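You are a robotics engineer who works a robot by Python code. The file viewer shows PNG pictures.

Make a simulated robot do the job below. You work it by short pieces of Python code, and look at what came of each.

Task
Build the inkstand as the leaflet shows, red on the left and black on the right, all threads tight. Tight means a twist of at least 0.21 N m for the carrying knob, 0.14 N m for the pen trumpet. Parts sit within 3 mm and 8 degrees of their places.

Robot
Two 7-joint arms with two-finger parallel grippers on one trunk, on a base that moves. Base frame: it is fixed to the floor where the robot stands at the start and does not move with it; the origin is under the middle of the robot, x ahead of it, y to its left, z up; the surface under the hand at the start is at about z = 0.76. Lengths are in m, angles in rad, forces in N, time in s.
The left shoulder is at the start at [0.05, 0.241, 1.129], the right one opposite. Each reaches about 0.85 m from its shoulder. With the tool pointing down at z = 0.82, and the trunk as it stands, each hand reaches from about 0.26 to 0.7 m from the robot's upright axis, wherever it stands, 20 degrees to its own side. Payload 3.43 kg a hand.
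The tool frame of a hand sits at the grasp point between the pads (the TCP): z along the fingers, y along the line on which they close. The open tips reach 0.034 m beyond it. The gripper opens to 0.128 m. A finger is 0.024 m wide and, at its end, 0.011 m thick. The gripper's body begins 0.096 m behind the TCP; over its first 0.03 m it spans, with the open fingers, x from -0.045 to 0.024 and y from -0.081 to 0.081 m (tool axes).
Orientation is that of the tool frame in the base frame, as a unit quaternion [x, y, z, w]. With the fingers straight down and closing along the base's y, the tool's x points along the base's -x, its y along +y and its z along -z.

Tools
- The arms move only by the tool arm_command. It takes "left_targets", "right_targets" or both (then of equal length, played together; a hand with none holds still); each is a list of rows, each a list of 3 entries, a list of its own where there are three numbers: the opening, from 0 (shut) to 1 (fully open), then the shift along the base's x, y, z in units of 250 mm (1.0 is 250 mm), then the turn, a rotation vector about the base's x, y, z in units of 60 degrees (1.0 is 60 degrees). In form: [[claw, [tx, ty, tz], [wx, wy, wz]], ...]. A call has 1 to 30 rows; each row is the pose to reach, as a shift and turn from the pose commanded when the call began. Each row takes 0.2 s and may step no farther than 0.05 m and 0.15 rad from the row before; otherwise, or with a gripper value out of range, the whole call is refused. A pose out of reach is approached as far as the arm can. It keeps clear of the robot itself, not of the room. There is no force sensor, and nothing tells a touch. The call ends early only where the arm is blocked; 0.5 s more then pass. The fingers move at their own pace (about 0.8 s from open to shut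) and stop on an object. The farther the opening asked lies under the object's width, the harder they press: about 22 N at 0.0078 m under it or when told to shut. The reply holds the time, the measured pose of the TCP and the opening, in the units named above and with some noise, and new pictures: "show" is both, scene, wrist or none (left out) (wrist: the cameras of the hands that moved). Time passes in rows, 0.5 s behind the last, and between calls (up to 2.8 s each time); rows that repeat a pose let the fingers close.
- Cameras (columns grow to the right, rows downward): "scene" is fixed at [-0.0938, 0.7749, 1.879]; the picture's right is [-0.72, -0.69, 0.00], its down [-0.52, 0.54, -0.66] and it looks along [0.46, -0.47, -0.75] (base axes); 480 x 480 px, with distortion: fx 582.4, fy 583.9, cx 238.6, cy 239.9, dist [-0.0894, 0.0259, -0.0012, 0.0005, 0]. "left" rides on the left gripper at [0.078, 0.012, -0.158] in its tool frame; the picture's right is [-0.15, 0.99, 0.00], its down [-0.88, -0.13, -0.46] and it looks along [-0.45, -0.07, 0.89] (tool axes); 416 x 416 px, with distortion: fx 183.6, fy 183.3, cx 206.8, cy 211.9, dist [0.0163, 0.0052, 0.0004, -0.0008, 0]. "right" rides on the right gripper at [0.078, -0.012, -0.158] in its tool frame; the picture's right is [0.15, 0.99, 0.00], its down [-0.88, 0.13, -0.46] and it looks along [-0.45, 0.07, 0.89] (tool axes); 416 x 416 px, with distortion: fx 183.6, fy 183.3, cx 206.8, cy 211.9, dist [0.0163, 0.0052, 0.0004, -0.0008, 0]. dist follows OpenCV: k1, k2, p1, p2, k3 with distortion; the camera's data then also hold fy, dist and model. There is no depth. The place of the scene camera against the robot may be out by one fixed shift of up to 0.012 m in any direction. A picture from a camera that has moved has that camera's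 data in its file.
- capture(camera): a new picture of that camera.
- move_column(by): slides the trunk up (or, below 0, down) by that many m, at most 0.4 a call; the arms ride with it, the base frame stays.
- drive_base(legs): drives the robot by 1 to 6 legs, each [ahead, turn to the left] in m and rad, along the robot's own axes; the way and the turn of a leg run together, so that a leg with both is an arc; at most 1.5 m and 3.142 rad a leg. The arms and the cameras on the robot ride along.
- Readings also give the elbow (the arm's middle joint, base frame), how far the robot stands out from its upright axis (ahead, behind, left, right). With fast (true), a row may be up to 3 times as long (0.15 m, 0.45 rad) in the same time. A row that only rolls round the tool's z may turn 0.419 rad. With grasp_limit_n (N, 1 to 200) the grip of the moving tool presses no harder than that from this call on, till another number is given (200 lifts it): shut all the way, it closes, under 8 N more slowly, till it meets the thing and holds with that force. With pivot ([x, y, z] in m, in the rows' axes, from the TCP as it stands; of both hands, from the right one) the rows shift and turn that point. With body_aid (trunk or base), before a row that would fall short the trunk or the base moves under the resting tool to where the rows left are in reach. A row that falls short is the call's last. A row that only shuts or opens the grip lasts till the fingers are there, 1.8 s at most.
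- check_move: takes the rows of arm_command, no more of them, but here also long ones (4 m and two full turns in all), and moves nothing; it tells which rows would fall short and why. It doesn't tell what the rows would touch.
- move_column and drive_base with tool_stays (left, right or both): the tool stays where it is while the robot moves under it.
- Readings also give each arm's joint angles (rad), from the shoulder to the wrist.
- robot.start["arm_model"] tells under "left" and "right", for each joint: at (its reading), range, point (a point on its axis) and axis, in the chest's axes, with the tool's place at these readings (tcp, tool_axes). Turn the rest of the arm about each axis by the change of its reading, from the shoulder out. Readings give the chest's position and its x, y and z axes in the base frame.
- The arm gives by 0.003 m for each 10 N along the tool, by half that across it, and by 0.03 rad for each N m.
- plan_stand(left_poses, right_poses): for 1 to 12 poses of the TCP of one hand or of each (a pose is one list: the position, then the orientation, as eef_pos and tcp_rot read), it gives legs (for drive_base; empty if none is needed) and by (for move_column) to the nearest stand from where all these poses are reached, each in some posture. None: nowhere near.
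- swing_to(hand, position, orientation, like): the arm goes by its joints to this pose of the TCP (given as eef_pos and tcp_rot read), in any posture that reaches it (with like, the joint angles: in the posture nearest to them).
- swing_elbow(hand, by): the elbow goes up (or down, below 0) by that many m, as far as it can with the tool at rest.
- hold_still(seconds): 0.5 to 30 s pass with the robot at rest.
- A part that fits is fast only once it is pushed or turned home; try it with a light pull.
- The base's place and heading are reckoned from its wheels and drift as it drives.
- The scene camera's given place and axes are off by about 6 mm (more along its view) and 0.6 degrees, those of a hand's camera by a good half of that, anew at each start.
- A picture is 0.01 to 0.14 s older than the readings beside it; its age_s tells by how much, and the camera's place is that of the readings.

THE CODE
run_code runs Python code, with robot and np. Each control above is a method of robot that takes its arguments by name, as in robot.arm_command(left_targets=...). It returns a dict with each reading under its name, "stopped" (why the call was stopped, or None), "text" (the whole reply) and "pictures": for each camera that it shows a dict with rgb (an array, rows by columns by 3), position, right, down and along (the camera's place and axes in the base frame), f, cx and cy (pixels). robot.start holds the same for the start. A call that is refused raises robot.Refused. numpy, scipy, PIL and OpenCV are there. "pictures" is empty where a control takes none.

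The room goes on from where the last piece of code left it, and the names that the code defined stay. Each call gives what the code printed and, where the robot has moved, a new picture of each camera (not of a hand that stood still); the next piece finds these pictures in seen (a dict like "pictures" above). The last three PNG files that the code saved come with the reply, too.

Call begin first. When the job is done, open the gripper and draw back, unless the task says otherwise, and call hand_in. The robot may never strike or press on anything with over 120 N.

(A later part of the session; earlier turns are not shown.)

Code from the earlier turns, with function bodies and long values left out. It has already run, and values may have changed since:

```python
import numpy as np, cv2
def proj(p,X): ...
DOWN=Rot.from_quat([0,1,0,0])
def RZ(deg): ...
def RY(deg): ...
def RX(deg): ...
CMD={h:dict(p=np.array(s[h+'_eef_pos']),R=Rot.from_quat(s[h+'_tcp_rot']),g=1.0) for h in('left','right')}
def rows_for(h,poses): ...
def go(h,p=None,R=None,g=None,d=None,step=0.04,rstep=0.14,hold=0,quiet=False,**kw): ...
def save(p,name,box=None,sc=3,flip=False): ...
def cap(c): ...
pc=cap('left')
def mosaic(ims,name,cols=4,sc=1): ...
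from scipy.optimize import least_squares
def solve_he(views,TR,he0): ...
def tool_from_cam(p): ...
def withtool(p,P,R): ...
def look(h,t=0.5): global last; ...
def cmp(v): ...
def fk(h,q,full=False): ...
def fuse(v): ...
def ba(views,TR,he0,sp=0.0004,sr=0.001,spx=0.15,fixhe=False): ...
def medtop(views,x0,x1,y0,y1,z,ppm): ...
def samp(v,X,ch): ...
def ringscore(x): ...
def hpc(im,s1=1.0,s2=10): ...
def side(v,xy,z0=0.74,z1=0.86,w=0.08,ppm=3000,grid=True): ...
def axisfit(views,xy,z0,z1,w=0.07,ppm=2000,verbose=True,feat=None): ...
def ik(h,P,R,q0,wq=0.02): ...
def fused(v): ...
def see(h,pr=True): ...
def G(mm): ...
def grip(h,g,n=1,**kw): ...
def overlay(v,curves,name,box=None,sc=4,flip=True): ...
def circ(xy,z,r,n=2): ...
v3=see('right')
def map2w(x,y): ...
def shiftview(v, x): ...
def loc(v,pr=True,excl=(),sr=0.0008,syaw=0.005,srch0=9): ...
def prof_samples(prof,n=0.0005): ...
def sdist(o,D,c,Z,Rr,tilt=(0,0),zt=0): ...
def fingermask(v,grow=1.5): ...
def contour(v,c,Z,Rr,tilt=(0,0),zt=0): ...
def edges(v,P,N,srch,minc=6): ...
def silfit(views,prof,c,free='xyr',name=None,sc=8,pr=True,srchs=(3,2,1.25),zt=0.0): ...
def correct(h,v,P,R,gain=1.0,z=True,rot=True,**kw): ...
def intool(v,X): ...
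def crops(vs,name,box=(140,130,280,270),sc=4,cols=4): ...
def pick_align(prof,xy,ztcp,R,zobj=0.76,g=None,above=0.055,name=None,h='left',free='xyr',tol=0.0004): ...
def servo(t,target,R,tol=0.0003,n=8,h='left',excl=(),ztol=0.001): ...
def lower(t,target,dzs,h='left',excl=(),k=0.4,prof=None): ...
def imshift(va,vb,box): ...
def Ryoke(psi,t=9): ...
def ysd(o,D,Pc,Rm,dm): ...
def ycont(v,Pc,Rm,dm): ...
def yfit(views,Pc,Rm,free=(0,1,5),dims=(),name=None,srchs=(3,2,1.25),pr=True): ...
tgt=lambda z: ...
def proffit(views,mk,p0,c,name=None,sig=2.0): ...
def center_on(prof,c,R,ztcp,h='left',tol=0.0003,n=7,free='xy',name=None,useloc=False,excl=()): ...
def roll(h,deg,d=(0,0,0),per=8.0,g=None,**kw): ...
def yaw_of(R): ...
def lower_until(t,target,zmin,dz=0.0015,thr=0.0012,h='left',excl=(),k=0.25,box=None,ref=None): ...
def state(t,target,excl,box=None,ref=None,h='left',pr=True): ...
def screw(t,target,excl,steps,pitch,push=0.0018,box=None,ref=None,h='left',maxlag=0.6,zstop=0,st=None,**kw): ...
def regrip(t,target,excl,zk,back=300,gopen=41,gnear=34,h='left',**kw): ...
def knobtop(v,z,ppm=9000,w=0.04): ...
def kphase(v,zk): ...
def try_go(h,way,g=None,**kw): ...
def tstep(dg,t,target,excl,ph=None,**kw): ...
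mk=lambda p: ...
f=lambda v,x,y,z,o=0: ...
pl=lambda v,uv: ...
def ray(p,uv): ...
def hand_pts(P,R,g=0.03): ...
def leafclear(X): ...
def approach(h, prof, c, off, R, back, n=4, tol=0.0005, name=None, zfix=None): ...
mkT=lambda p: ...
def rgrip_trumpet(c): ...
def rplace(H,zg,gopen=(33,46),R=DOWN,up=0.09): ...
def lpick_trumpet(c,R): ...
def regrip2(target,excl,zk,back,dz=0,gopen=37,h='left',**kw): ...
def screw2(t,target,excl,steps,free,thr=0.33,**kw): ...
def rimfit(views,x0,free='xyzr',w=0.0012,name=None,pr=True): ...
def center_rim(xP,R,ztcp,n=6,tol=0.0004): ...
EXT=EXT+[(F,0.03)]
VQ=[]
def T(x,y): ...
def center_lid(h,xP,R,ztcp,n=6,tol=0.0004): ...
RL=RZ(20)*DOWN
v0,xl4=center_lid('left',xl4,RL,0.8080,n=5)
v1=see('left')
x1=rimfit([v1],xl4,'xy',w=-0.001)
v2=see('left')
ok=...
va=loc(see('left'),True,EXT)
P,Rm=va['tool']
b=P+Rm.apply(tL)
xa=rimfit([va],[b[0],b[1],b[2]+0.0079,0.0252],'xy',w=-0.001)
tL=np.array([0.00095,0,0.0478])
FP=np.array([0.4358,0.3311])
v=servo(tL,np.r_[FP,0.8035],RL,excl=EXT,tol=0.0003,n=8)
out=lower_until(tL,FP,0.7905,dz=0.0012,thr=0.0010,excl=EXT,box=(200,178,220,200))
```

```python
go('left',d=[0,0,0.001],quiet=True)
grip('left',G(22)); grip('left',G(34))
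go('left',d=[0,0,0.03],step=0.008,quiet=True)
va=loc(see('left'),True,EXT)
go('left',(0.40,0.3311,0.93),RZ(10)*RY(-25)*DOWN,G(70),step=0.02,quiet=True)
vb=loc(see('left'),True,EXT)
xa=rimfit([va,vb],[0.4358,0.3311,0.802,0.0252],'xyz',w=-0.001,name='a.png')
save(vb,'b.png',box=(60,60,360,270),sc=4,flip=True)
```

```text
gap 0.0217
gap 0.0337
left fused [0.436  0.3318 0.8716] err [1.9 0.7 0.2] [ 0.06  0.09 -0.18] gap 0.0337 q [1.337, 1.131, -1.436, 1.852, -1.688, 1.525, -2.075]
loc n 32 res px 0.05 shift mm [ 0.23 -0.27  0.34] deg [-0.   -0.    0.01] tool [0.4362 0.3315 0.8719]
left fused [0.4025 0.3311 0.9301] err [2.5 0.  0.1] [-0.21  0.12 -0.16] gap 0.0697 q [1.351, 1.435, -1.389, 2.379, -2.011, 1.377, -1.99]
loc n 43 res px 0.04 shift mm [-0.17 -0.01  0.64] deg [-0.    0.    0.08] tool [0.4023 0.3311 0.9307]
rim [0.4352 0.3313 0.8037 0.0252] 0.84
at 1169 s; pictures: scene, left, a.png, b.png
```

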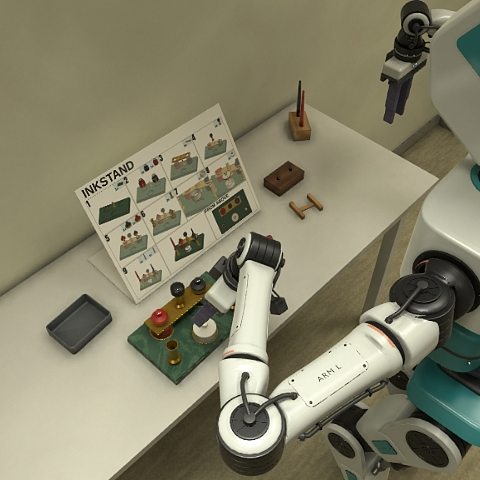

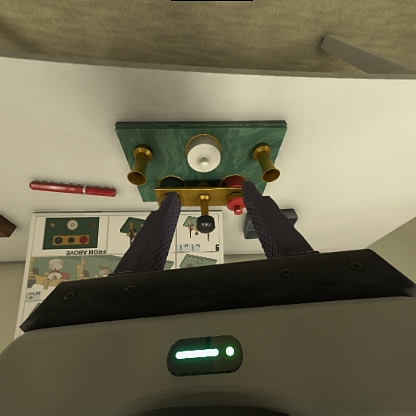

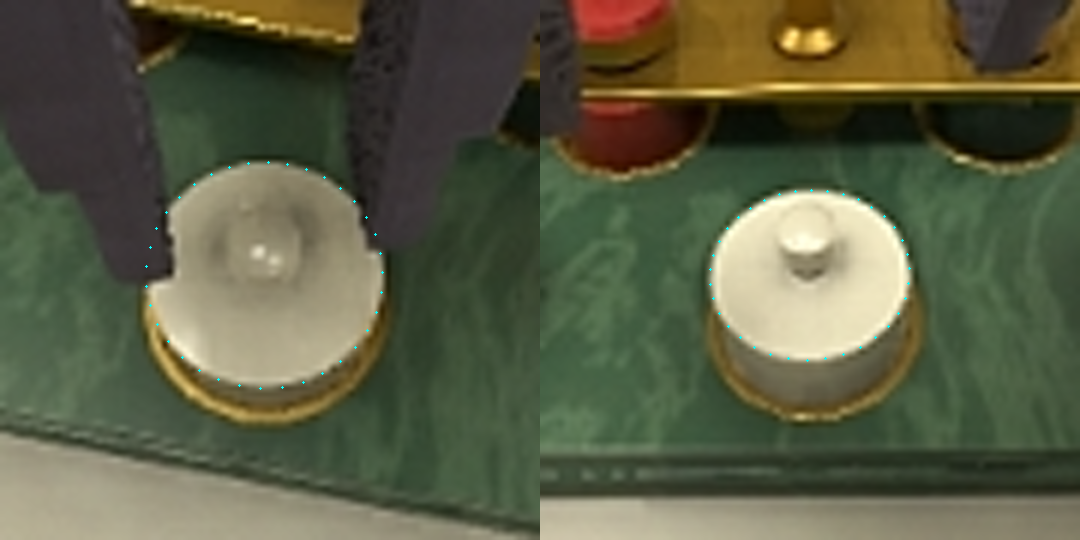

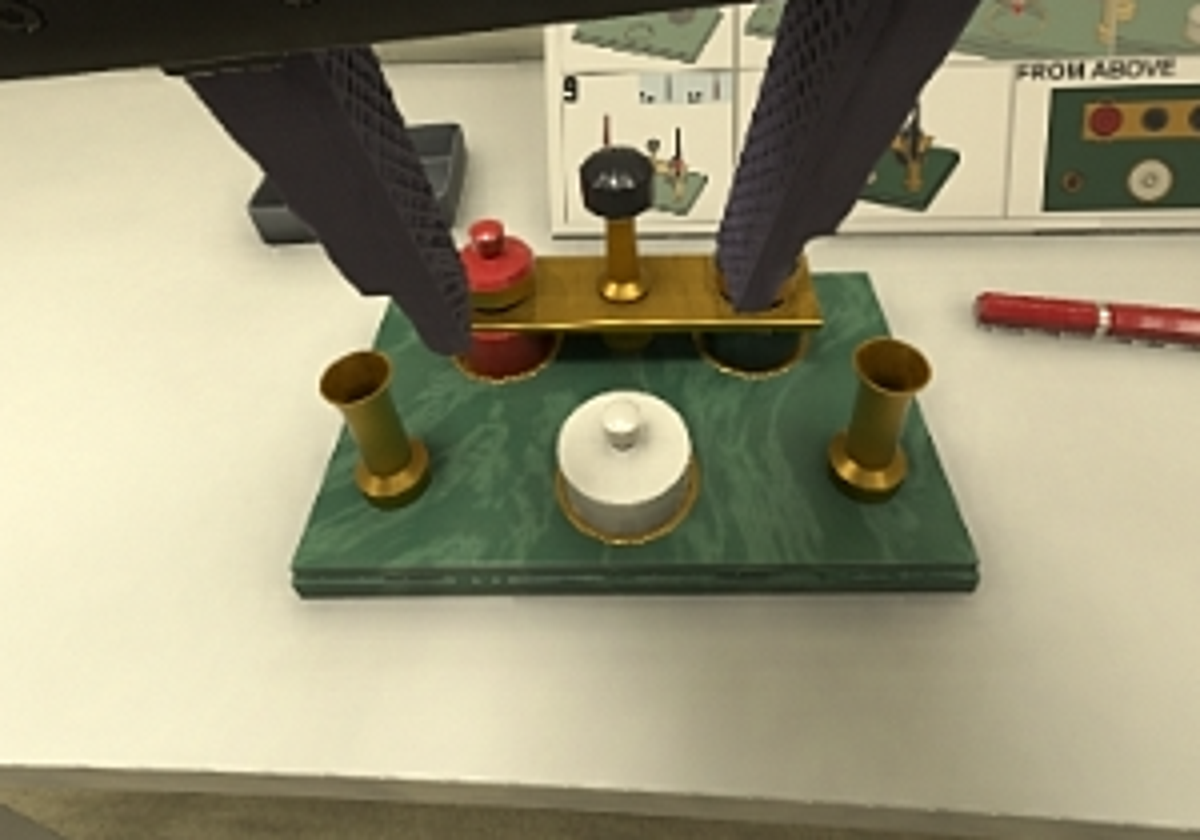

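```python
import glob
print(sorted(glob.glob('*.png')))
for k,val in list(globals().items()):
    if isinstance(val,dict) and 'rgb' in val and 'position' in val:
        al=np.array(val['along'])
        if al[2]>-0.8: print(k,np.round(val['position'],3),np.round(al,2))
    elif isinstance(val,list) and len(val) and isinstance(val[0],dict) and 'rgb' in val[0]:
        print(k,len(val),[ (tuple(np.round(w['position'],2))) for w in val][:3])
```

```text
['L.png', 'R.png', 'a.png', 'b.png', 'c.png']
S0 [-0.094  0.775  1.879] [ 0.46 -0.47 -0.75]
pa [0.496 0.27  1.057] [ 0.99 -0.07 -0.09]
pb [0.494 0.167 1.056] [ 0.99 -0.06 -0.09]
pc [0.46  0.169 0.994] [ 0.99 -0.07 -0.08]
VL 14 [(np.float64(0.45), np.float64(0.34), np.float64(1.09)), (np.float64(0.43), np.float64(0.31), np.float64(1.06)), (np.float64(0.45), np.float64(0.28), np.float64(1.07))]
V 15 [(np.float64(0.39), np.float64(-0.16), np.float64(1.14)), (np.float64(0.41), np.float64(-0.13), np.float64(1.09)), (np.float64(0.44), np.float64(-0.17), np.float64(1.05))]
VL2 12 [(np.float64(0.41), np.float64(0.34), np.float64(1.05)), (np.float64(0.42), np.float64(0.28), np.float64(1.05)), (np.float64(0.46), np.float64(0.25), np.float64(1.05))]
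FL 26 [(np.float64(0.44), np.float64(0.34), np.float64(1.09)), (np.float64(0.43), np.float64(0.31), np.float64(1.06)), (np.float64(0.45), np.float64(0.28), np.float64(1.07))]
VB 26 [(np.float64(0.45), np.float64(0.33), np.float64(1.09)), (np.float64(0.43), np.float64(0.31), np.float64(1.06)), (np.float64(0.45), np.float64(0.28), np.float64(1.07))]
VR 15 [(np.float64(0.39), np.float64(-0.16), np.float64(1.14)), (np.float64(0.41), np.float64(-0.13), np.float64(1.09)), (np.float64(0.43), np.float64(-0.17), np.float64(1.05))]
FR 15 [(np.float64(0.39), np.float64(-0.16), np.float64(1.14)), (np.float64(0.41), np.float64(-0.13), np.float64(1.09)), (np.float64(0.43), np.float64(-0.17), np.float64(1.05))]
VRb 15 [(np.float64(0.39), np.float64(-0.16), np.float64(1.14)), (np.float64(0.41), np.float64(-0.13), np.float64(1.09)), (np.float64(0.44), np.float64(-0.17), np.float64(1.05))]
v3 [ 0.565 -0.16   0.981] [ 0.83  0.06 -0.55]
vb [0.267 0.317 1.04 ] [ 0.78  0.06 -0.62]
vs 1 [(np.float64(0.36), np.float64(0.34), np.float64(0.98))]
VW 4 [(np.float64(0.44), np.float64(0.34), np.float64(1.05)), (np.float64(0.38), np.float64(0.34), np.float64(0.97)), (np.float64(0.49), np.float64(0.25), np.float64(1.05))]
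vbl [0.331 0.461 0.989] [ 0.81  0.21 -0.55]
kv 10 [(np.float64(0.45), np.float64(0.33), np.float64(1.09)), (np.float64(0.54), np.float64(0.32), np.float64(1.06)), (np.float64(0.53), np.float64(0.36), np.float64(1.07))]
VK 3 [(np.float64(0.56), np.float64(0.39), np.float64(1.1)), (np.float64(0.54), np.float64(0.26), np.float64(1.1)), (np.float64(0.34), np.float64(0.34), np.float64(0.88))]
vlow [0.34  0.342 0.884] [ 1.   -0.08 -0.05]
VD 2 [(np.float64(0.45), np.float64(0.43), np.float64(1.09)), (np.float64(0.45), np.float64(0.51), np.float64(0.98))]
VF 2 [(np.float64(0.49), np.float64(0.09), np.float64(1.08)), (np.float64(0.49), np.float64(0.33), np.float64(1.1))]
vt1 [ 0.326 -0.342  0.996] [ 0.83  0.06 -0.55]
vt2 [ 0.36  -0.251  1.019] [ 0.51 -0.52 -0.69]
VT 4 [(np.float64(0.34), np.float64(0.12), np.float64(1.11)), (np.float64(0.32), np.float64(-0.02), np.float64(0.98)), (np.float64(0.31), np.float64(0.02), np.float64(0.98))]
sv 26 [(np.float64(0.45), np.float64(0.33), np.float64(1.09)), (np.float64(0.43), np.float64(0.31), np.float64(1.06)), (np.float64(0.45), np.float64(0.28), np.float64(1.07))]
near 32 [(np.float64(0.45), np.float64(0.33), np.float64(1.09)), (np.float64(0.43), np.float64(0.31), np.float64(1.06)), (np.float64(0.45), np.float64(0.28), np.float64(1.07))]
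ds 33 [(np.float64(0.34), np.float64(0.34), np.float64(0.88)), (np.float64(0.38), np.float64(0.34), np.float64(0.97)), (np.float64(0.46), np.float64(0.25), np.float64(1.05))]
VS 2 [(np.float64(0.51), np.float64(0.25), np.float64(1.06)), (np.float64(0.33), np.float64(0.25), np.float64(1.03))]
VP 3 [(np.float64(0.34), np.float64(0.07), np.float64(0.98)), (np.float64(0.42), np.float64(-0.03), np.float64(1.04)), (np.float64(0.38), np.float64(0.05), np.float64(1.02))]
VQ 5 [(np.float64(0.52), np.float64(-0.34), np.float64(1.02)), (np.float64(0.56), np.float64(-0.23), np.float64(1.03)), (np.float64(0.44), np.float64(-0.34), np.float64(0.94))]
out 10 [(np.float64(0.36), np.float64(0.31), np.float64(1.01)), (np.float64(0.36), np.float64(0.31), np.float64(1.01)), (np.float64(0.36), np.float64(0.31), np.float64(1.01))]
at 1169 s; pictures: none, as the robot has not moved
```

```python
save(pc,'a.png',box=(40,0,400,260),sc=4,flip=True)
ims=[]
for v in VQ[2:]:
    for xy in [(0.7205,-0.3465),(0.757,-0.377)]:
        ims.append(side(v,xy,0.76,0.94,0.05,4000)[0])
mosaic(ims,'b.png',cols=6)
save(v3,'c.png',box=(80,40,340,260),sc=4,flip=True)
```

```text
at 1169 s; pictures: a.png, b.png, c.png
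```

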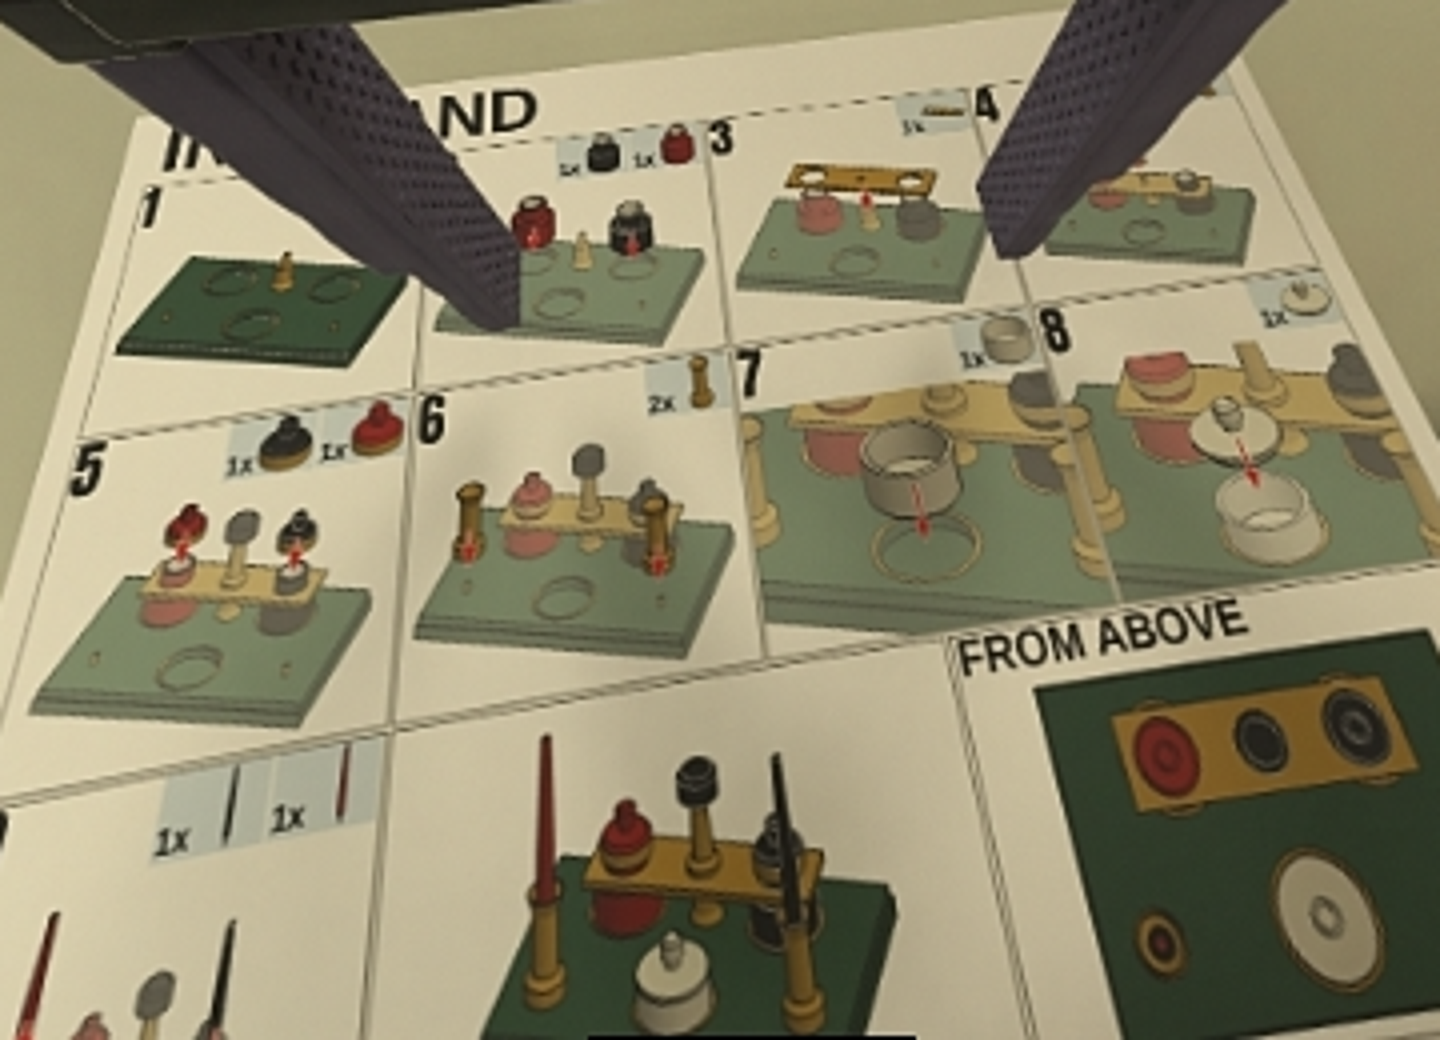

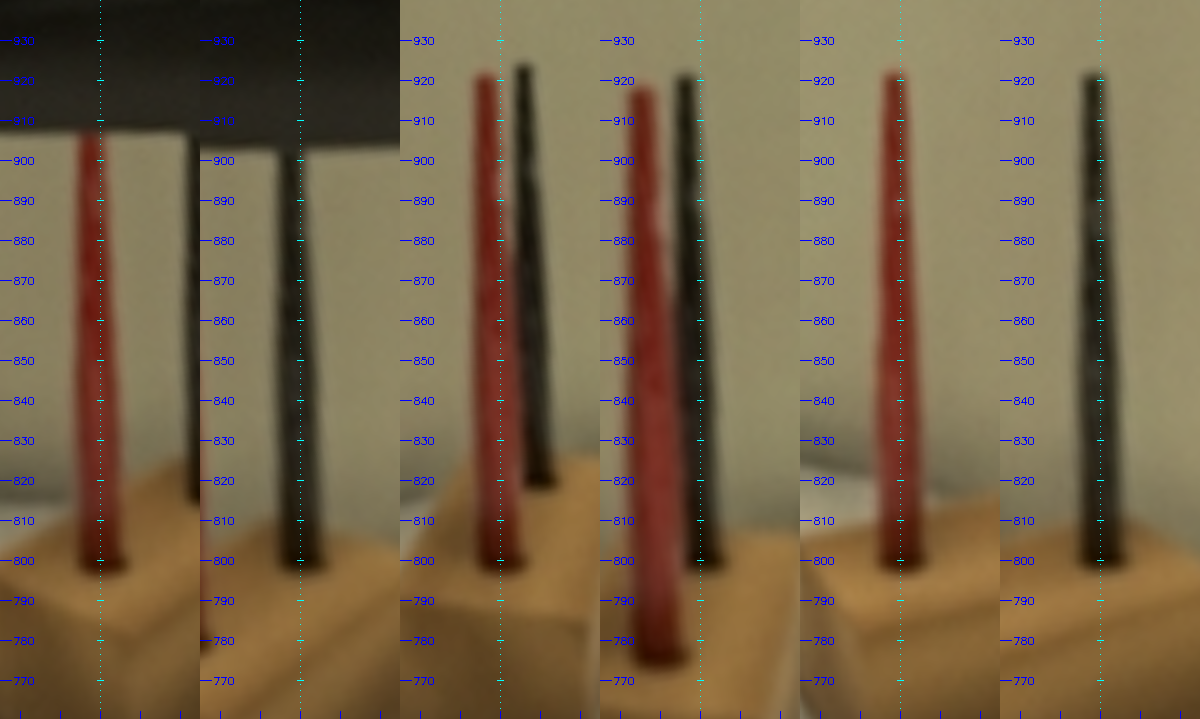

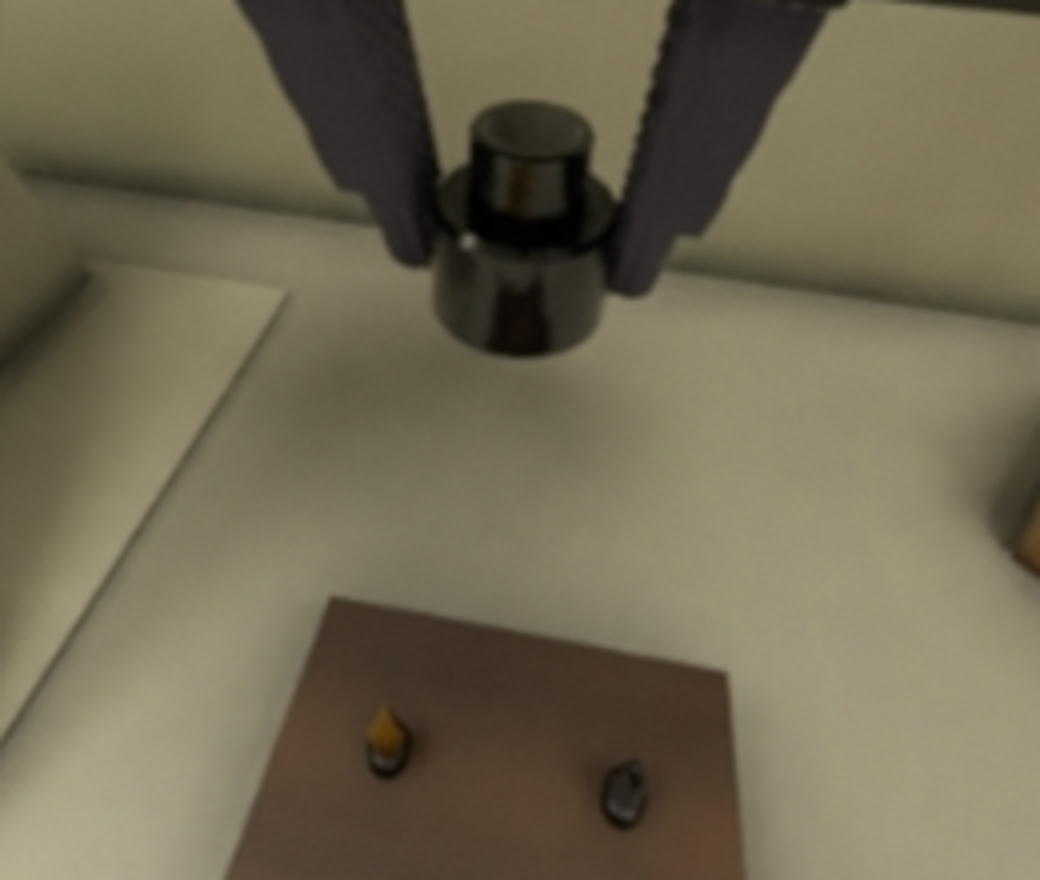

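```python
print(try_go('left',[((0.40,0.36,1.02),RZ(20)*RY(-10)*DOWN),((0.42,0.45,1.03),RZ(40)*DOWN)],G(40),step=0.03))
def tst(h,way):
    r=robot.check_move(**{h+'_targets':rows_for(h,[(np.array(P,float),R,0.3) for P,R in way])}); return r['text'][:330]
for t in(45,60,70):
  for yw in(0,-10):
    R=RZ(yw)*RY(-t)*DOWN
    print(t,yw,'red',tst('right',[((0.58,-0.35,0.95),R),((0.66,-0.35,0.86),R),((0.705,-0.347,0.835),R),((0.705,-0.347,0.92),R)]))
    print(t,yw,'blk',tst('right',[((0.58,-0.35,0.95),R),((0.66,-0.37,0.86),R),((0.742,-0.378,0.835),R),((0.742,-0.378,0.92),R)]))
for t in(45,60,70):
    R=RZ(60)*RY(-t)*DOWN
    print(t,'SR',tst('right',[((0.50,-0.1,1.0),RZ(20)*RY(-t)*DOWN),((0.43,0.1,1.0),R),((0.43,0.225,0.96),R),((0.43,0.225,0.88),R)]))
    print(t,'SL',tst('right',[((0.50,-0.1,1.0),RZ(20)*RY(-t)*DOWN),((0.43,0.1,1.0),R),((0.427,0.41,0.96),R),((0.427,0.41,0.88),R)]))
```

```text
True
45 0 red every row is in reach
45 0 blk every row is in reach
45 -10 red every row is in reach
45 -10 blk every row is in reach
60 0 red every row is in reach
60 0 blk every row is in reach
60 -10 red right hand would fall short: row 2, 3 (row 2: joint 5 at its end (1 is at the shoulder); short by 0.081 m and 0.017 rad; another posture of the arm reaches the last pose; with body_aid the robot looks for a place from which the rows are in reach)
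60 -10 blk right hand would fall short: row 2, 3 (row 2: joint 5 at its end (1 is at the shoulder); short by 0.072 m and 0.017 rad; another posture of the arm reaches the last pose; with body_aid the robot looks for a place from which the rows are in reach)
70 0 red every row is in reach
70 0 blk every row is in reach
70 -10 red right hand would fall short: row 1, 2, 3, 4 (row 1: joint 5 at its end (1 is at the shoulder); short by 0.018 m and 0.157 rad; another posture of the arm reaches the last pose; with body_aid the robot looks for a place from which the rows are in reach)
70 -10 blk right hand would fall short: row 1, 2, 3, 4 (row 1: joint 5 at its end (1 is at the shoulder); short by 0.018 m and 0.157 rad; another posture of the arm reaches the last pose; with body_aid the robot looks for a place from which the rows are in reach)
45 SR every row is in reach
45 SL right hand would fall short: row 3, 4 (row 3: the arm would meet the robot's body; short by 0.096 m and 0.0 rad; no clear posture reaches the last pose from here; with body_aid the robot looks for a place from which the rows are in reach)
60 SR every row is in reach
60 SL right hand would fall short: row 3, 4 (row 3: the arm would meet the robot's body; short by 0.065 m and 0.0 rad; no clear posture reaches the last pose from here; with body_aid the robot looks for a place from which the rows are in reach)
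70 SR right hand would fall short: row 1, 2, 4 (row 1: joint 5 at its end (1 is at the shoulder); short by 0.024 m and 0.105 rad; another posture of the arm reaches the last pose; with body_aid the robot looks for a place from which the rows are in reach)
70 SL right hand would fall short: row 1, 2, 3, 4 (row 1: joint 5 at its end (1 is at the shoulder); short by 0.024 m and 0.105 rad; no clear posture reaches the last pose from here; with body_aid the robot looks for a place from which the rows are in reach)
at 1171 s; pictures: scene, left
```

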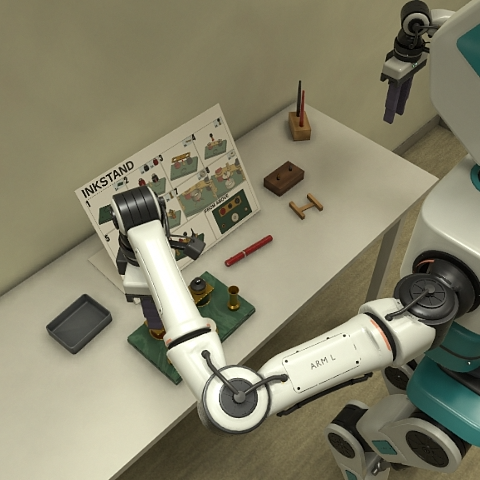

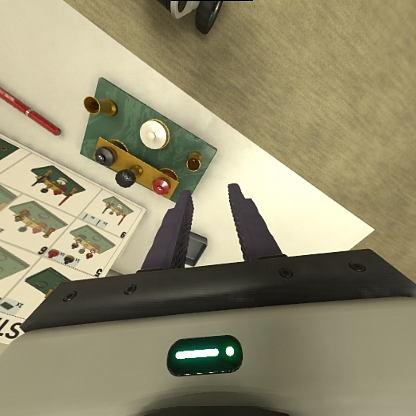

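```python
def tst2(wl,wr):
    r=robot.check_move(left_targets=rows_for('left',[(np.array(P,float),R,G(25)) for P,R in wl]),right_targets=rows_for('right',[(np.array(P,float),R,G(11)) for P,R in wr])); return r['text'][:420]
for HX in[(0.43,0.05,0.90),(0.46,0.05,0.90)]:
  HX=np.array(HX)
  for yr,t in((40,60),(30,60),(40,50)):
    Rr=RZ(yr)*RY(-t)*DOWN; Pr=HX-Rr.apply([0,0,0.02])
    for yl in(40,0,-45):
        Rl=RZ(yl)*DOWN; Pl=HX+[0,0,0.03+0.034]
        print(HX,yr,t,yl,tst2([((0.42,0.3,1.08),RZ(20)*DOWN),((0.42,0.3,1.08),RZ(20)*DOWN),(Pl+[0,0,0.10],Rl),(Pl+[0,0,0.04],Rl),(Pl,Rl)],[((0.52,-0.25,0.97),RZ(10)*RY(-t)*DOWN),(Pr,Rr),(Pr,Rr),(Pr,Rr),(Pr,Rr)]))
```

```text
[0.43 0.05 0.9 ] 40 60 40 right hand would fall short: row 2, 3, 4, 5 (row 2: joint 5 at its end (1 is at the shoulder); short by 0.17 m and 0.279 rad; another posture of the arm reaches the last pose; with body_aid the robot looks for a place from which the rows are in reach)
[0.43 0.05 0.9 ] 40 60 0 right hand would fall short: row 2, 3, 4, 5 (row 2: joint 5 at its end (1 is at the shoulder); short by 0.17 m and 0.279 rad; another posture of the arm reaches the last pose; with body_aid the robot looks for a place from which the rows are in reach)
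[0.43 0.05 0.9 ] 40 60 -45 right hand would fall short: row 2, 3, 4, 5 (row 2: joint 5 at its end (1 is at the shoulder); short by 0.17 m and 0.279 rad; another posture of the arm reaches the last pose; with body_aid the robot looks for a place from which the rows are in reach)
[0.43 0.05 0.9 ] 30 60 40 right hand would fall short: row 2, 3, 4, 5 (row 2: joint 5 at its end (1 is at the shoulder); short by 0.225 m and 0.262 rad; another posture of the arm reaches the last pose; with body_aid the robot looks for a place from which the rows are in reach)
[0.43 0.05 0.9 ] 30 60 0 right hand would fall short: row 2, 3, 4, 5 (row 2: joint 5 at its end (1 is at the shoulder); short by 0.225 m and 0.262 rad; another posture of the arm reaches the last pose; with body_aid the robot looks for a place from which the rows are in reach)
[0.43 0.05 0.9 ] 30 60 -45 right hand would fall short: row 2, 3, 4, 5 (row 2: joint 5 at its end (1 is at the shoulder); short by 0.225 m and 0.262 rad; another posture of the arm reaches the last pose; with body_aid the robot looks for a place from which the rows are in reach)
[0.43 0.05 0.9 ] 40 50 40 every row is in reach
[0.43 0.05 0.9 ] 40 50 0 every row is in reach
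[0.43 0.05 0.9 ] 40 50 -45 every row is in reach
[0.46 0.05 0.9 ] 40 60 40 right hand would fall short: row 2, 3, 4, 5 (row 2: joint 5 at its end (1 is at the shoulder); short by 0.143 m and 0.244 rad; another posture of the arm reaches the last pose; with body_aid the robot looks for a place from which the rows are in reach)
[0.46 0.05 0.9 ] 40 60 0 right hand would fall short: row 2, 3, 4, 5 (row 2: joint 5 at its end (1 is at the shoulder); short by 0.143 m and 0.244 rad; another posture of the arm reaches the last pose; with body_aid the robot looks for a place from which the rows are in reach)
[0.46 0.05 0.9 ] 40 60 -45 right hand would fall short: row 2, 3, 4, 5 (row 2: joint 5 at its end (1 is at the shoulder); short by 0.143 m and 0.244 rad; another posture of the arm reaches the last pose; with body_aid the robot looks for a place from which the rows are in reach)
[0.46 0.05 0.9 ] 30 60 40 right hand would fall short: row 2, 3, 4, 5 (row 2: joint 5 at its end (1 is at the shoulder); short by 0.212 m and 0.244 rad; another posture of the arm reaches the last pose; with body_aid the robot looks for a place from which the rows are in reach)
[0.46 0.05 0.9 ] 30 60 0 right hand would fall short: row 2, 3, 4, 5 (row 2: joint 5 at its end (1 is at the shoulder); short by 0.212 m and 0.244 rad; another posture of the arm reaches the last pose; with body_aid the robot looks for a place from which the rows are in reach)
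[0.46 0.05 0.9 ] 30 60 -45 right hand would fall short: row 2, 3, 4, 5 (row 2: joint 5 at its end (1 is at the shoulder); short by 0.212 m and 0.244 rad; another posture of the arm reaches the last pose; with body_aid the robot looks for a place from which the rows are in reach)
[0.46 0.05 0.9 ] 40 50 40 every row is in reach
[0.46 0.05 0.9 ] 40 50 0 every row is in reach
[0.46 0.05 0.9 ] 40 50 -45 every row is in reach
at 1171 s; pictures: scene
```

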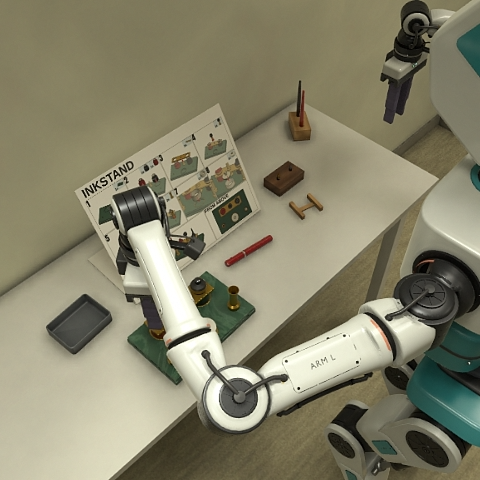

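```python
RP=RY(-50)*DOWN
print(try_go('right',[((0.58,-0.35,0.95),RY(-30)*DOWN),((0.645,-0.347,0.885),RP)],G(50),step=0.03))
w1=see('right')
print(try_go('right',[((0.665,-0.347,0.87),RP)],step=0.02))
w2=see('right')
save(w2,'a.png',box=(110,100,310,280),sc=5,flip=True)
```

```text
True
right fused [ 0.645  -0.3481  0.8843] err [ 0.  -1.1 -0.7] [-0.36  0.32 -0.3 ] gap 0.0497 q [1.466, 1.037, -1.805, 1.648, -2.477, 0.672, -1.997]
True
right fused [ 0.6637 -0.3475  0.8695] err [-1.3 -0.5 -0.5] [-0.37  0.32 -0.33] gap 0.0497 q [1.438, 0.972, -1.806, 1.541, -2.468, 0.625, -2.009]
at 1175 s; pictures: scene, right, a.png
```

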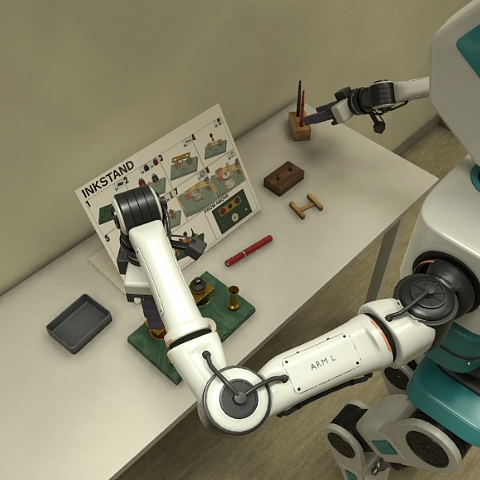

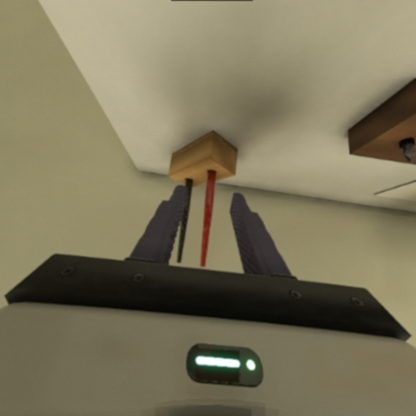

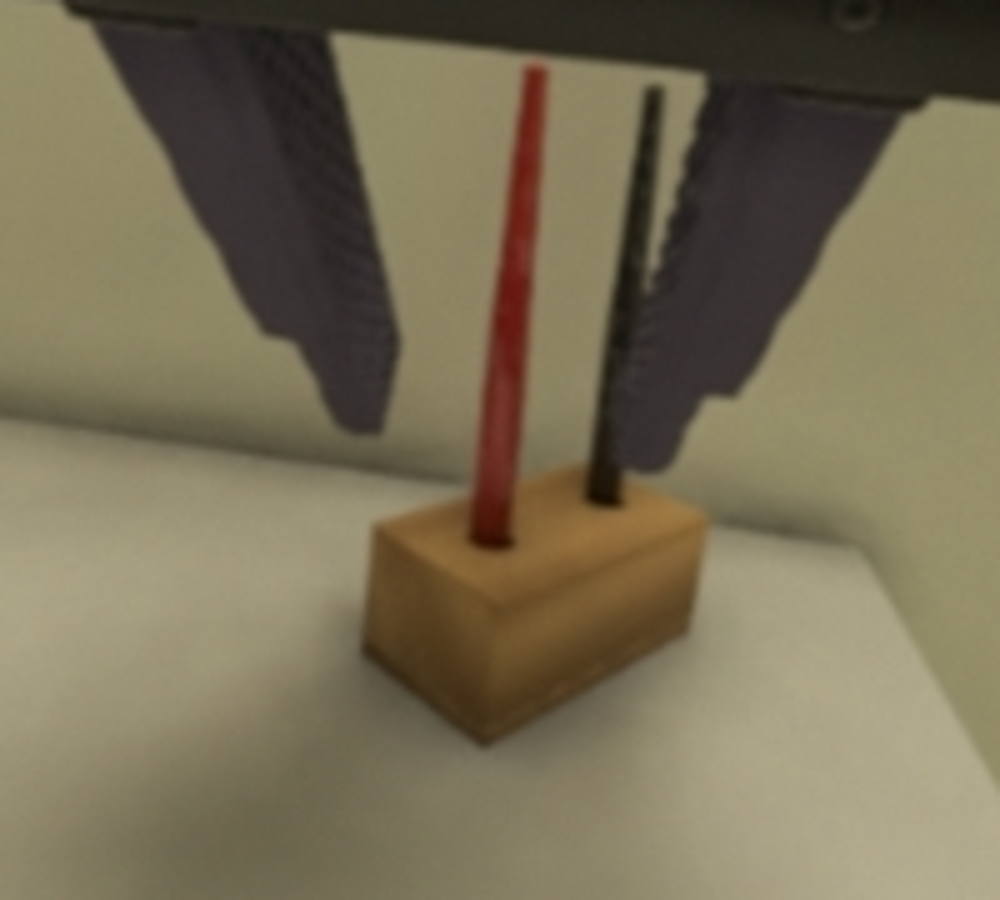

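```python
def pen_pts(v,A,B,col,n=30,hw=0.012,usemask=True):
    # centre-line pixels of a pen between 3D points A and B
    out=[]; f=v['rgb'].astype(np.float32)
    if col=='red': ch=np.clip((f[...,0]-f[...,1])/(f[...,0]+f[...,1]+20)-0.19,0,0.2); ch=np.clip((f[...,0]-f[...,1])/(f[...,0]+f[...,1]+20)-0.12,0,0.2)
    else: ch=np.clip((75-f.max(2))/200,0,0.15)
    fm=fingermask(v) if usemask else np.zeros((832,832),np.uint8)
    ax=(B-A)/np.linalg.norm(B-A)
    for s in np.linspace(0,1,n):
        X=A+(B-A)*s; U=np.cross(X-v['position'],ax); U/=np.linalg.norm(U); ts=np.linspace(-hw,hw,49)
        uv=proj(v,X+ts[:,None]*U)
        if uv.min()<2 or uv.max()>413: continue
        p=cv2.remap(ch,uv[None,:,0].astype(np.float32),uv[None,:,1].astype(np.float32),cv2.INTER_LINEAR)[0]
        pi=np.round(uv*2+0.5).astype(int); m=fm[pi[:,1],pi[:,0]]>0
        if p.max()<0.08: continue
        lab,nl=ndi.label(p>0.02); cs=[np.abs(ts[lab==k].mean()) for k in range(1,nl+1)]; sel=lab==1+int(np.argmin(cs))
        if sel[0] or sel[-1] or (m&ndi.binary_dilation(sel)).any() or p[sel].max()<0.08 or sel.sum()*hw/24>0.0165: continue
        t=(ts[sel]*p[sel]).sum()/p[sel].sum(); out.append(proj(v,X+t*U))
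    return np.array(out).reshape(-1,2)
from scipy import ndimage as ndi
def penfit(views,A,B,col,name=None,pr=True,sig=0.02,**kw):
    A=np.array(A,float);B=np.array(B,float);A0=A.copy();B0=B.copy()
    for it in range(3):
        E=[pen_pts(v,A,B,col,**kw) for v in views]
        def f(y):
            a=np.r_[y[:2],A[2]];b=np.r_[y[2:],B[2]]; r=[]
            for v,e in zip(views,E):
                if len(e):
                    D=ray(v,e); N=np.cross(D,b-a); N/=np.linalg.norm(N,axis=1)[:,None]; r.append(N@(a-v['position'])*1000)
            return np.r_[np.concatenate(r),(y-np.r_[A0[:2],B0[:2]])/sig]
        so=least_squares(f,np.r_[A[:2],B[:2]],loss='cauchy',f_scale=0.3,x_scale=1e-3); A[:2]=so.x[:2];B[:2]=so.x[2:]
    if pr: print(col,A,B,'lean deg',np.round(np.degrees((B-A)[:2]/(B-A)[2]),1),'n',[len(e) for e in E],'res',round(np.median(np.abs(so.fun)),2))
    if name:
        ims=[]
        for v,e in zip(views,E):
            u=np.clip(np.round(proj(v,(A+B)/2)).astype(int),70,345)
            ims.append(overlay(v,[A+(B-A)*np.linspace(0,1,12)[:,None]],None,box=(u[0]-40,u[1]-70,u[0]+40,u[1]+70),sc=4))
        mosaic(ims,name,cols=min(5,len(ims)))
    return A,B
print(try_go('right',[((0.665,-0.33,0.88),RZ(-15)*RY(-45)*DOWN),((0.695,-0.275,0.885),RZ(-45)*RY(-35)*DOWN)],G(70),step=0.02))
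w3=see('right')
WP=[VQ[3],VQ[4],w1,w2,w3]
Ar,Br=penfit(WP,(0.7197,-0.3475,0.81),(0.7227,-0.3437,0.915),'red','a.png')
Ak,Bk=penfit(WP,(0.756,-0.379,0.81),(0.7595,-0.3741,0.915),'black','b.png')
```

```text
True
right fused [ 0.6942 -0.2762  0.8858] err [-0.8 -1.2  0.8] [-0.34  0.59 -0.45] gap 0.0698 q [1.475, 0.356, -1.677, 0.956, -2.18, 1.346, -1.625]
red [ 0.7217 -0.3458  0.81  ] [ 0.7229 -0.3435  0.915 ] lean deg [0.6 1.3] n [25, 30, 28, 28, 22] res 0.14
black [ 0.7577 -0.377   0.81  ] [ 0.7597 -0.3741  0.915 ] lean deg [1.1 1.6] n [30, 29, 13, 9, 29] res 0.2
at 1177 s; pictures: scene, right, a.png, b.png
```

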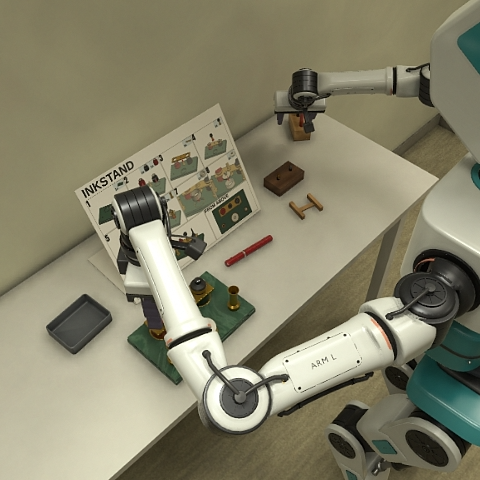

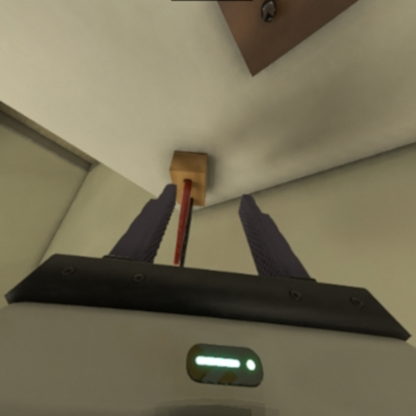

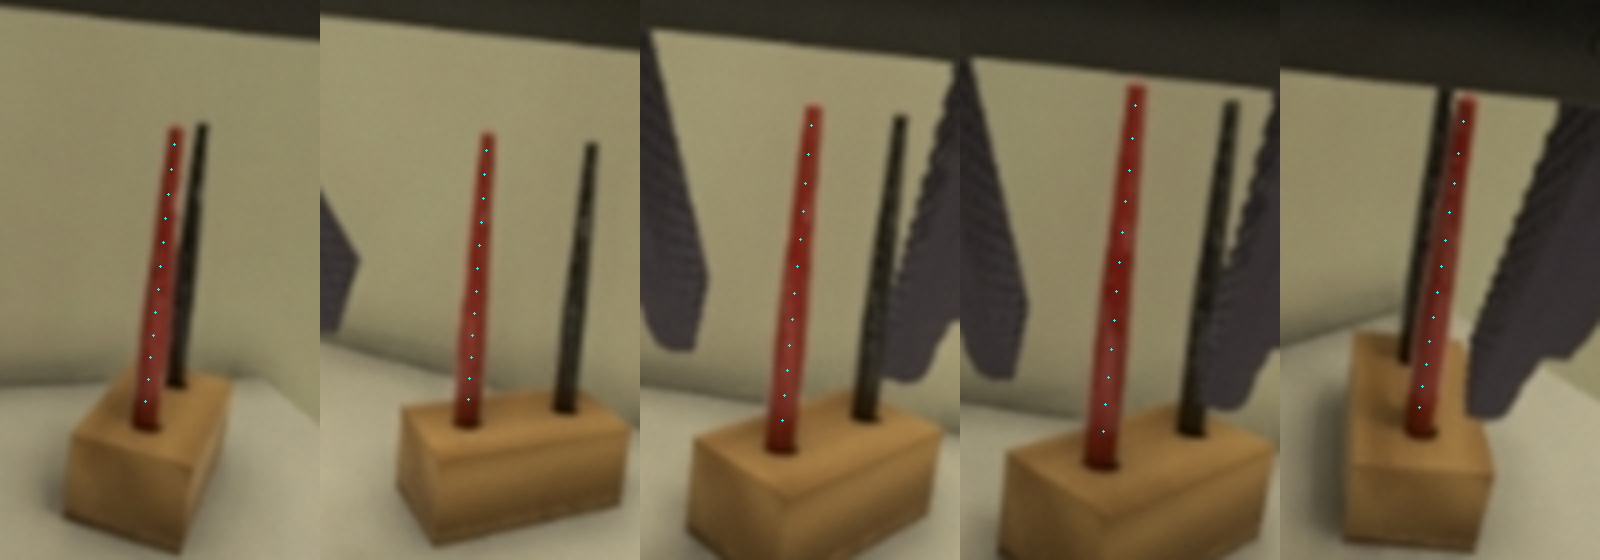

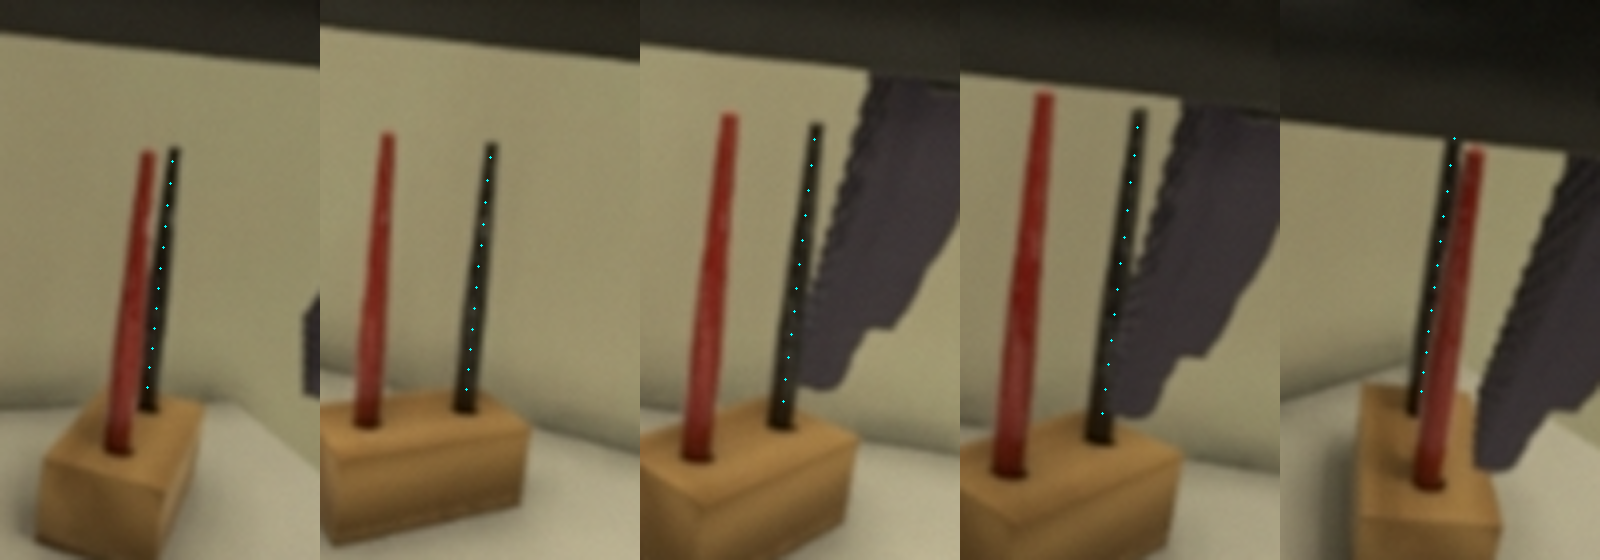

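```python
def onaxis(A,B,z): return A+(B-A)*(z-A[2])/(B[2]-A[2])
def settle(h,P,R=None,tol=0.0005,n=5):
    for i in range(n):
        v=see(h,False); e=v['tool'][0]-P; er=np.degrees((v['tool'][1]*(R or CMD[h]['R']).inv()).as_rotvec()); print('  e',np.round(e*1000,2),np.round(er,2))
        if np.abs(e).max()<tol or i==n-1: return v
        go(h,d=-e*np.where(np.abs(e)>0.0015,0.9,0.55),step=0.008,quiet=True)
RPr=RX(-0.6)*RP
Gr=onaxis(Ar,Br,0.828); Pr=Gr-RPr.apply([0,0,0.018]); print(Gr,Pr)
print(try_go('right',[((0.665,-0.33,0.88),RZ(-15)*RY(-45)*DOWN),(Pr+[-0.05,0,0.02],RPr)],G(28),step=0.02))
v=settle('right',Pr+[-0.05,0,0.02]); print(v['rd']['right_finger_gap'])
A_,B_=penfit([v],Ar,Br,'red',sig=0.002)
Gr=onaxis(A_,B_,0.828); Pr=Gr-RPr.apply([0,0,0.018]); print(Gr)
go('right',d=[0.025,0,-0.017],step=0.008,quiet=True)
v=settle('right',Pr+[-0.025,0,0.003]); 
save(v,'a.png',box=(130,120,290,280),sc=5,flip=True)
```

```text
[ 0.7219 -0.3454  0.828 ] [ 0.7081 -0.3453  0.8396]
True
  e [ 0.65 -0.35  0.89] [-0.71  0.2  -0.39]
  e [-0.83 -1.27  0.14] [-0.75  0.19 -0.41]
  e [-0.62  0.07  0.13] [-0.76  0.22 -0.41]
  e [-0.62  0.08  0.16] [-0.76  0.22 -0.41]
  e [ 0.98 -0.05  0.1 ] [-0.69  0.15 -0.37]
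0.0278
red [ 0.7217 -0.3458  0.81  ] [ 0.7229 -0.3436  0.915 ] lean deg [0.6 1.2] n [28] res 0.06
[ 0.7219 -0.3454  0.828 ]
  e [ 1.38  0.18 -0.  ] [-0.7   0.19 -0.41]
  e [ 0.44 -0.42 -0.65] [-0.77  0.17 -0.42]
  e [-0.58  0.32 -0.12] [-0.75  0.19 -0.4 ]
  e [-0.55  0.4  -0.08] [-0.75  0.19 -0.4 ]
  e [-0.58  0.36 -0.12] [-0.75  0.19 -0.4 ]
at 1189 s; pictures: scene, right, a.png
```

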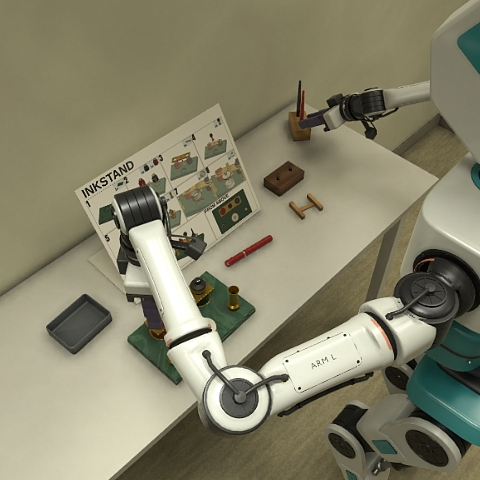

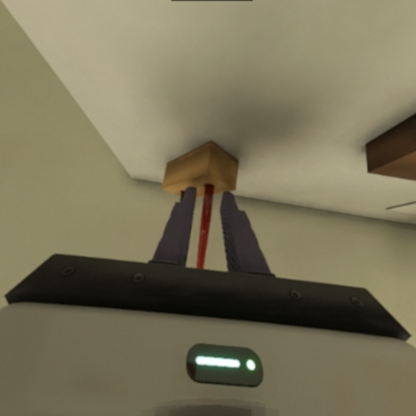

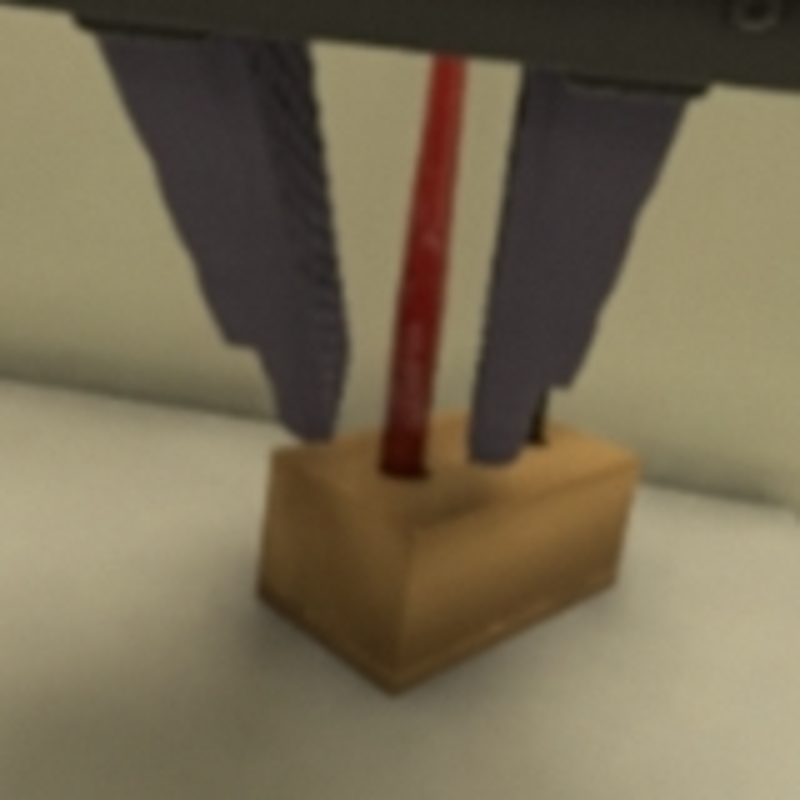

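```python
go('right',d=[0.0255,-0.0003,-0.003],step=0.006,quiet=True)
v0=settle('right',Pr,tol=0.0007,n=4)
grip('right',0.0,grasp_limit_n=15)
v1=see('right')
A1,B1=penfit([v1],onaxis(Ar,Br,0.85),Br,'red',sig=0.002)
ax=(Br-Ar)/np.linalg.norm(Br-Ar)
go('right',d=ax*0.015,step=0.003,quiet=True)
v2=see('right')
crops([v0,v1,v2],'a.png',box=(150,130,270,280),sc=4)
```

```text
e [0.61 0.07 0.79] [-0.71  0.2  -0.38]
  e [-0.24 -1.05  0.06] [-0.75  0.17 -0.38]
  e [ 0.48  0.09 -0.56] [-0.7   0.16 -0.35]
gap 0.0105
right fused [ 0.7087 -0.3452  0.839 ] err [-0.2 -0.7  0.2] [-0.69  0.16 -0.35] gap 0.0105 q [1.384, 0.799, -1.827, 1.26, -2.431, 0.513, -2.047]
Traceback (most recent call last):
  File "code134", line 6, in <module>
    A1,B1=penfit([v1],onaxis(Ar,Br,0.85),Br,'red',sig=0.002)
          ~~~~~~^^^^^^^^^^^^^^^^^^^^^^^^^^^^^^^^^^^^^^^^^^^^
  File "code132", line 31, in penfit
    so=least_squares(f,np.r_[A[:2],B[:2]],loss='cauchy',f_scale=0.3,x_scale=1e-3); A[:2]=so.x[:2];B[:2]=so.x[2:]
  File "code132", line 30, in f
    return np.r_[np.concatenate(r),(y-np.r_[A0[:2],B0[:2]])/sig]
                 ~~~~~~~~~~~~~~^^^
ValueError: need at least one array to concatenate
at 1194 s; pictures: scene, right
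```

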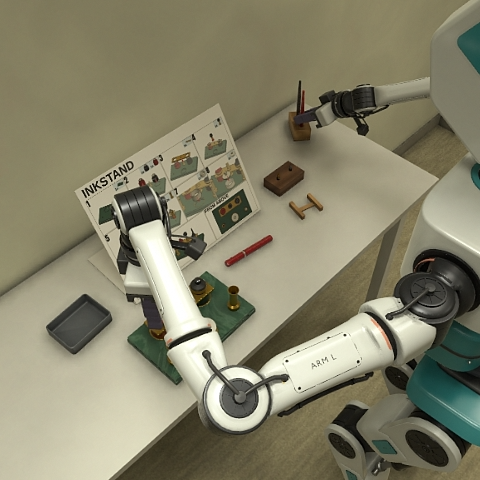

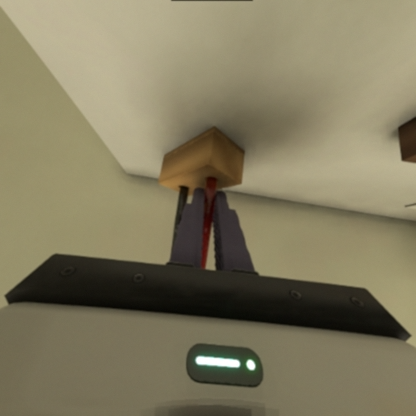

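```python
tA=intool(v1,onaxis(Ar,Br,0.765)); tB=intool(v1,onaxis(Ar,Br,0.921)); print(tA,tB)
ax=(Br-Ar)/np.linalg.norm(Br-Ar)
go('right',d=ax*0.012,step=0.003,quiet=True)
v2=see('right')
go('right',d=ax*0.018,step=0.004,quiet=True)
v3_=see('right')
crops([v0,v1,v2,v3_],'a.png',box=(155,120,265,280),sc=3.5)
```

```text
[0.0485 0.0002 0.0574] [-0.0719  0.0001 -0.042 ]
right fused [ 0.7084 -0.3444  0.8516] err [-0.5 -0.2  0.8] [-0.7   0.15 -0.36] gap 0.0105 q [1.41, 0.812, -1.829, 1.285, -2.405, 0.532, -2.066]
right fused [ 0.7087 -0.3446  0.8686] err [-0.4 -0.8 -0.2] [-0.74  0.17 -0.37] gap 0.0105 q [1.447, 0.829, -1.831, 1.314, -2.365, 0.56, -2.1]
at 1198 s; pictures: scene, right, a.png
```

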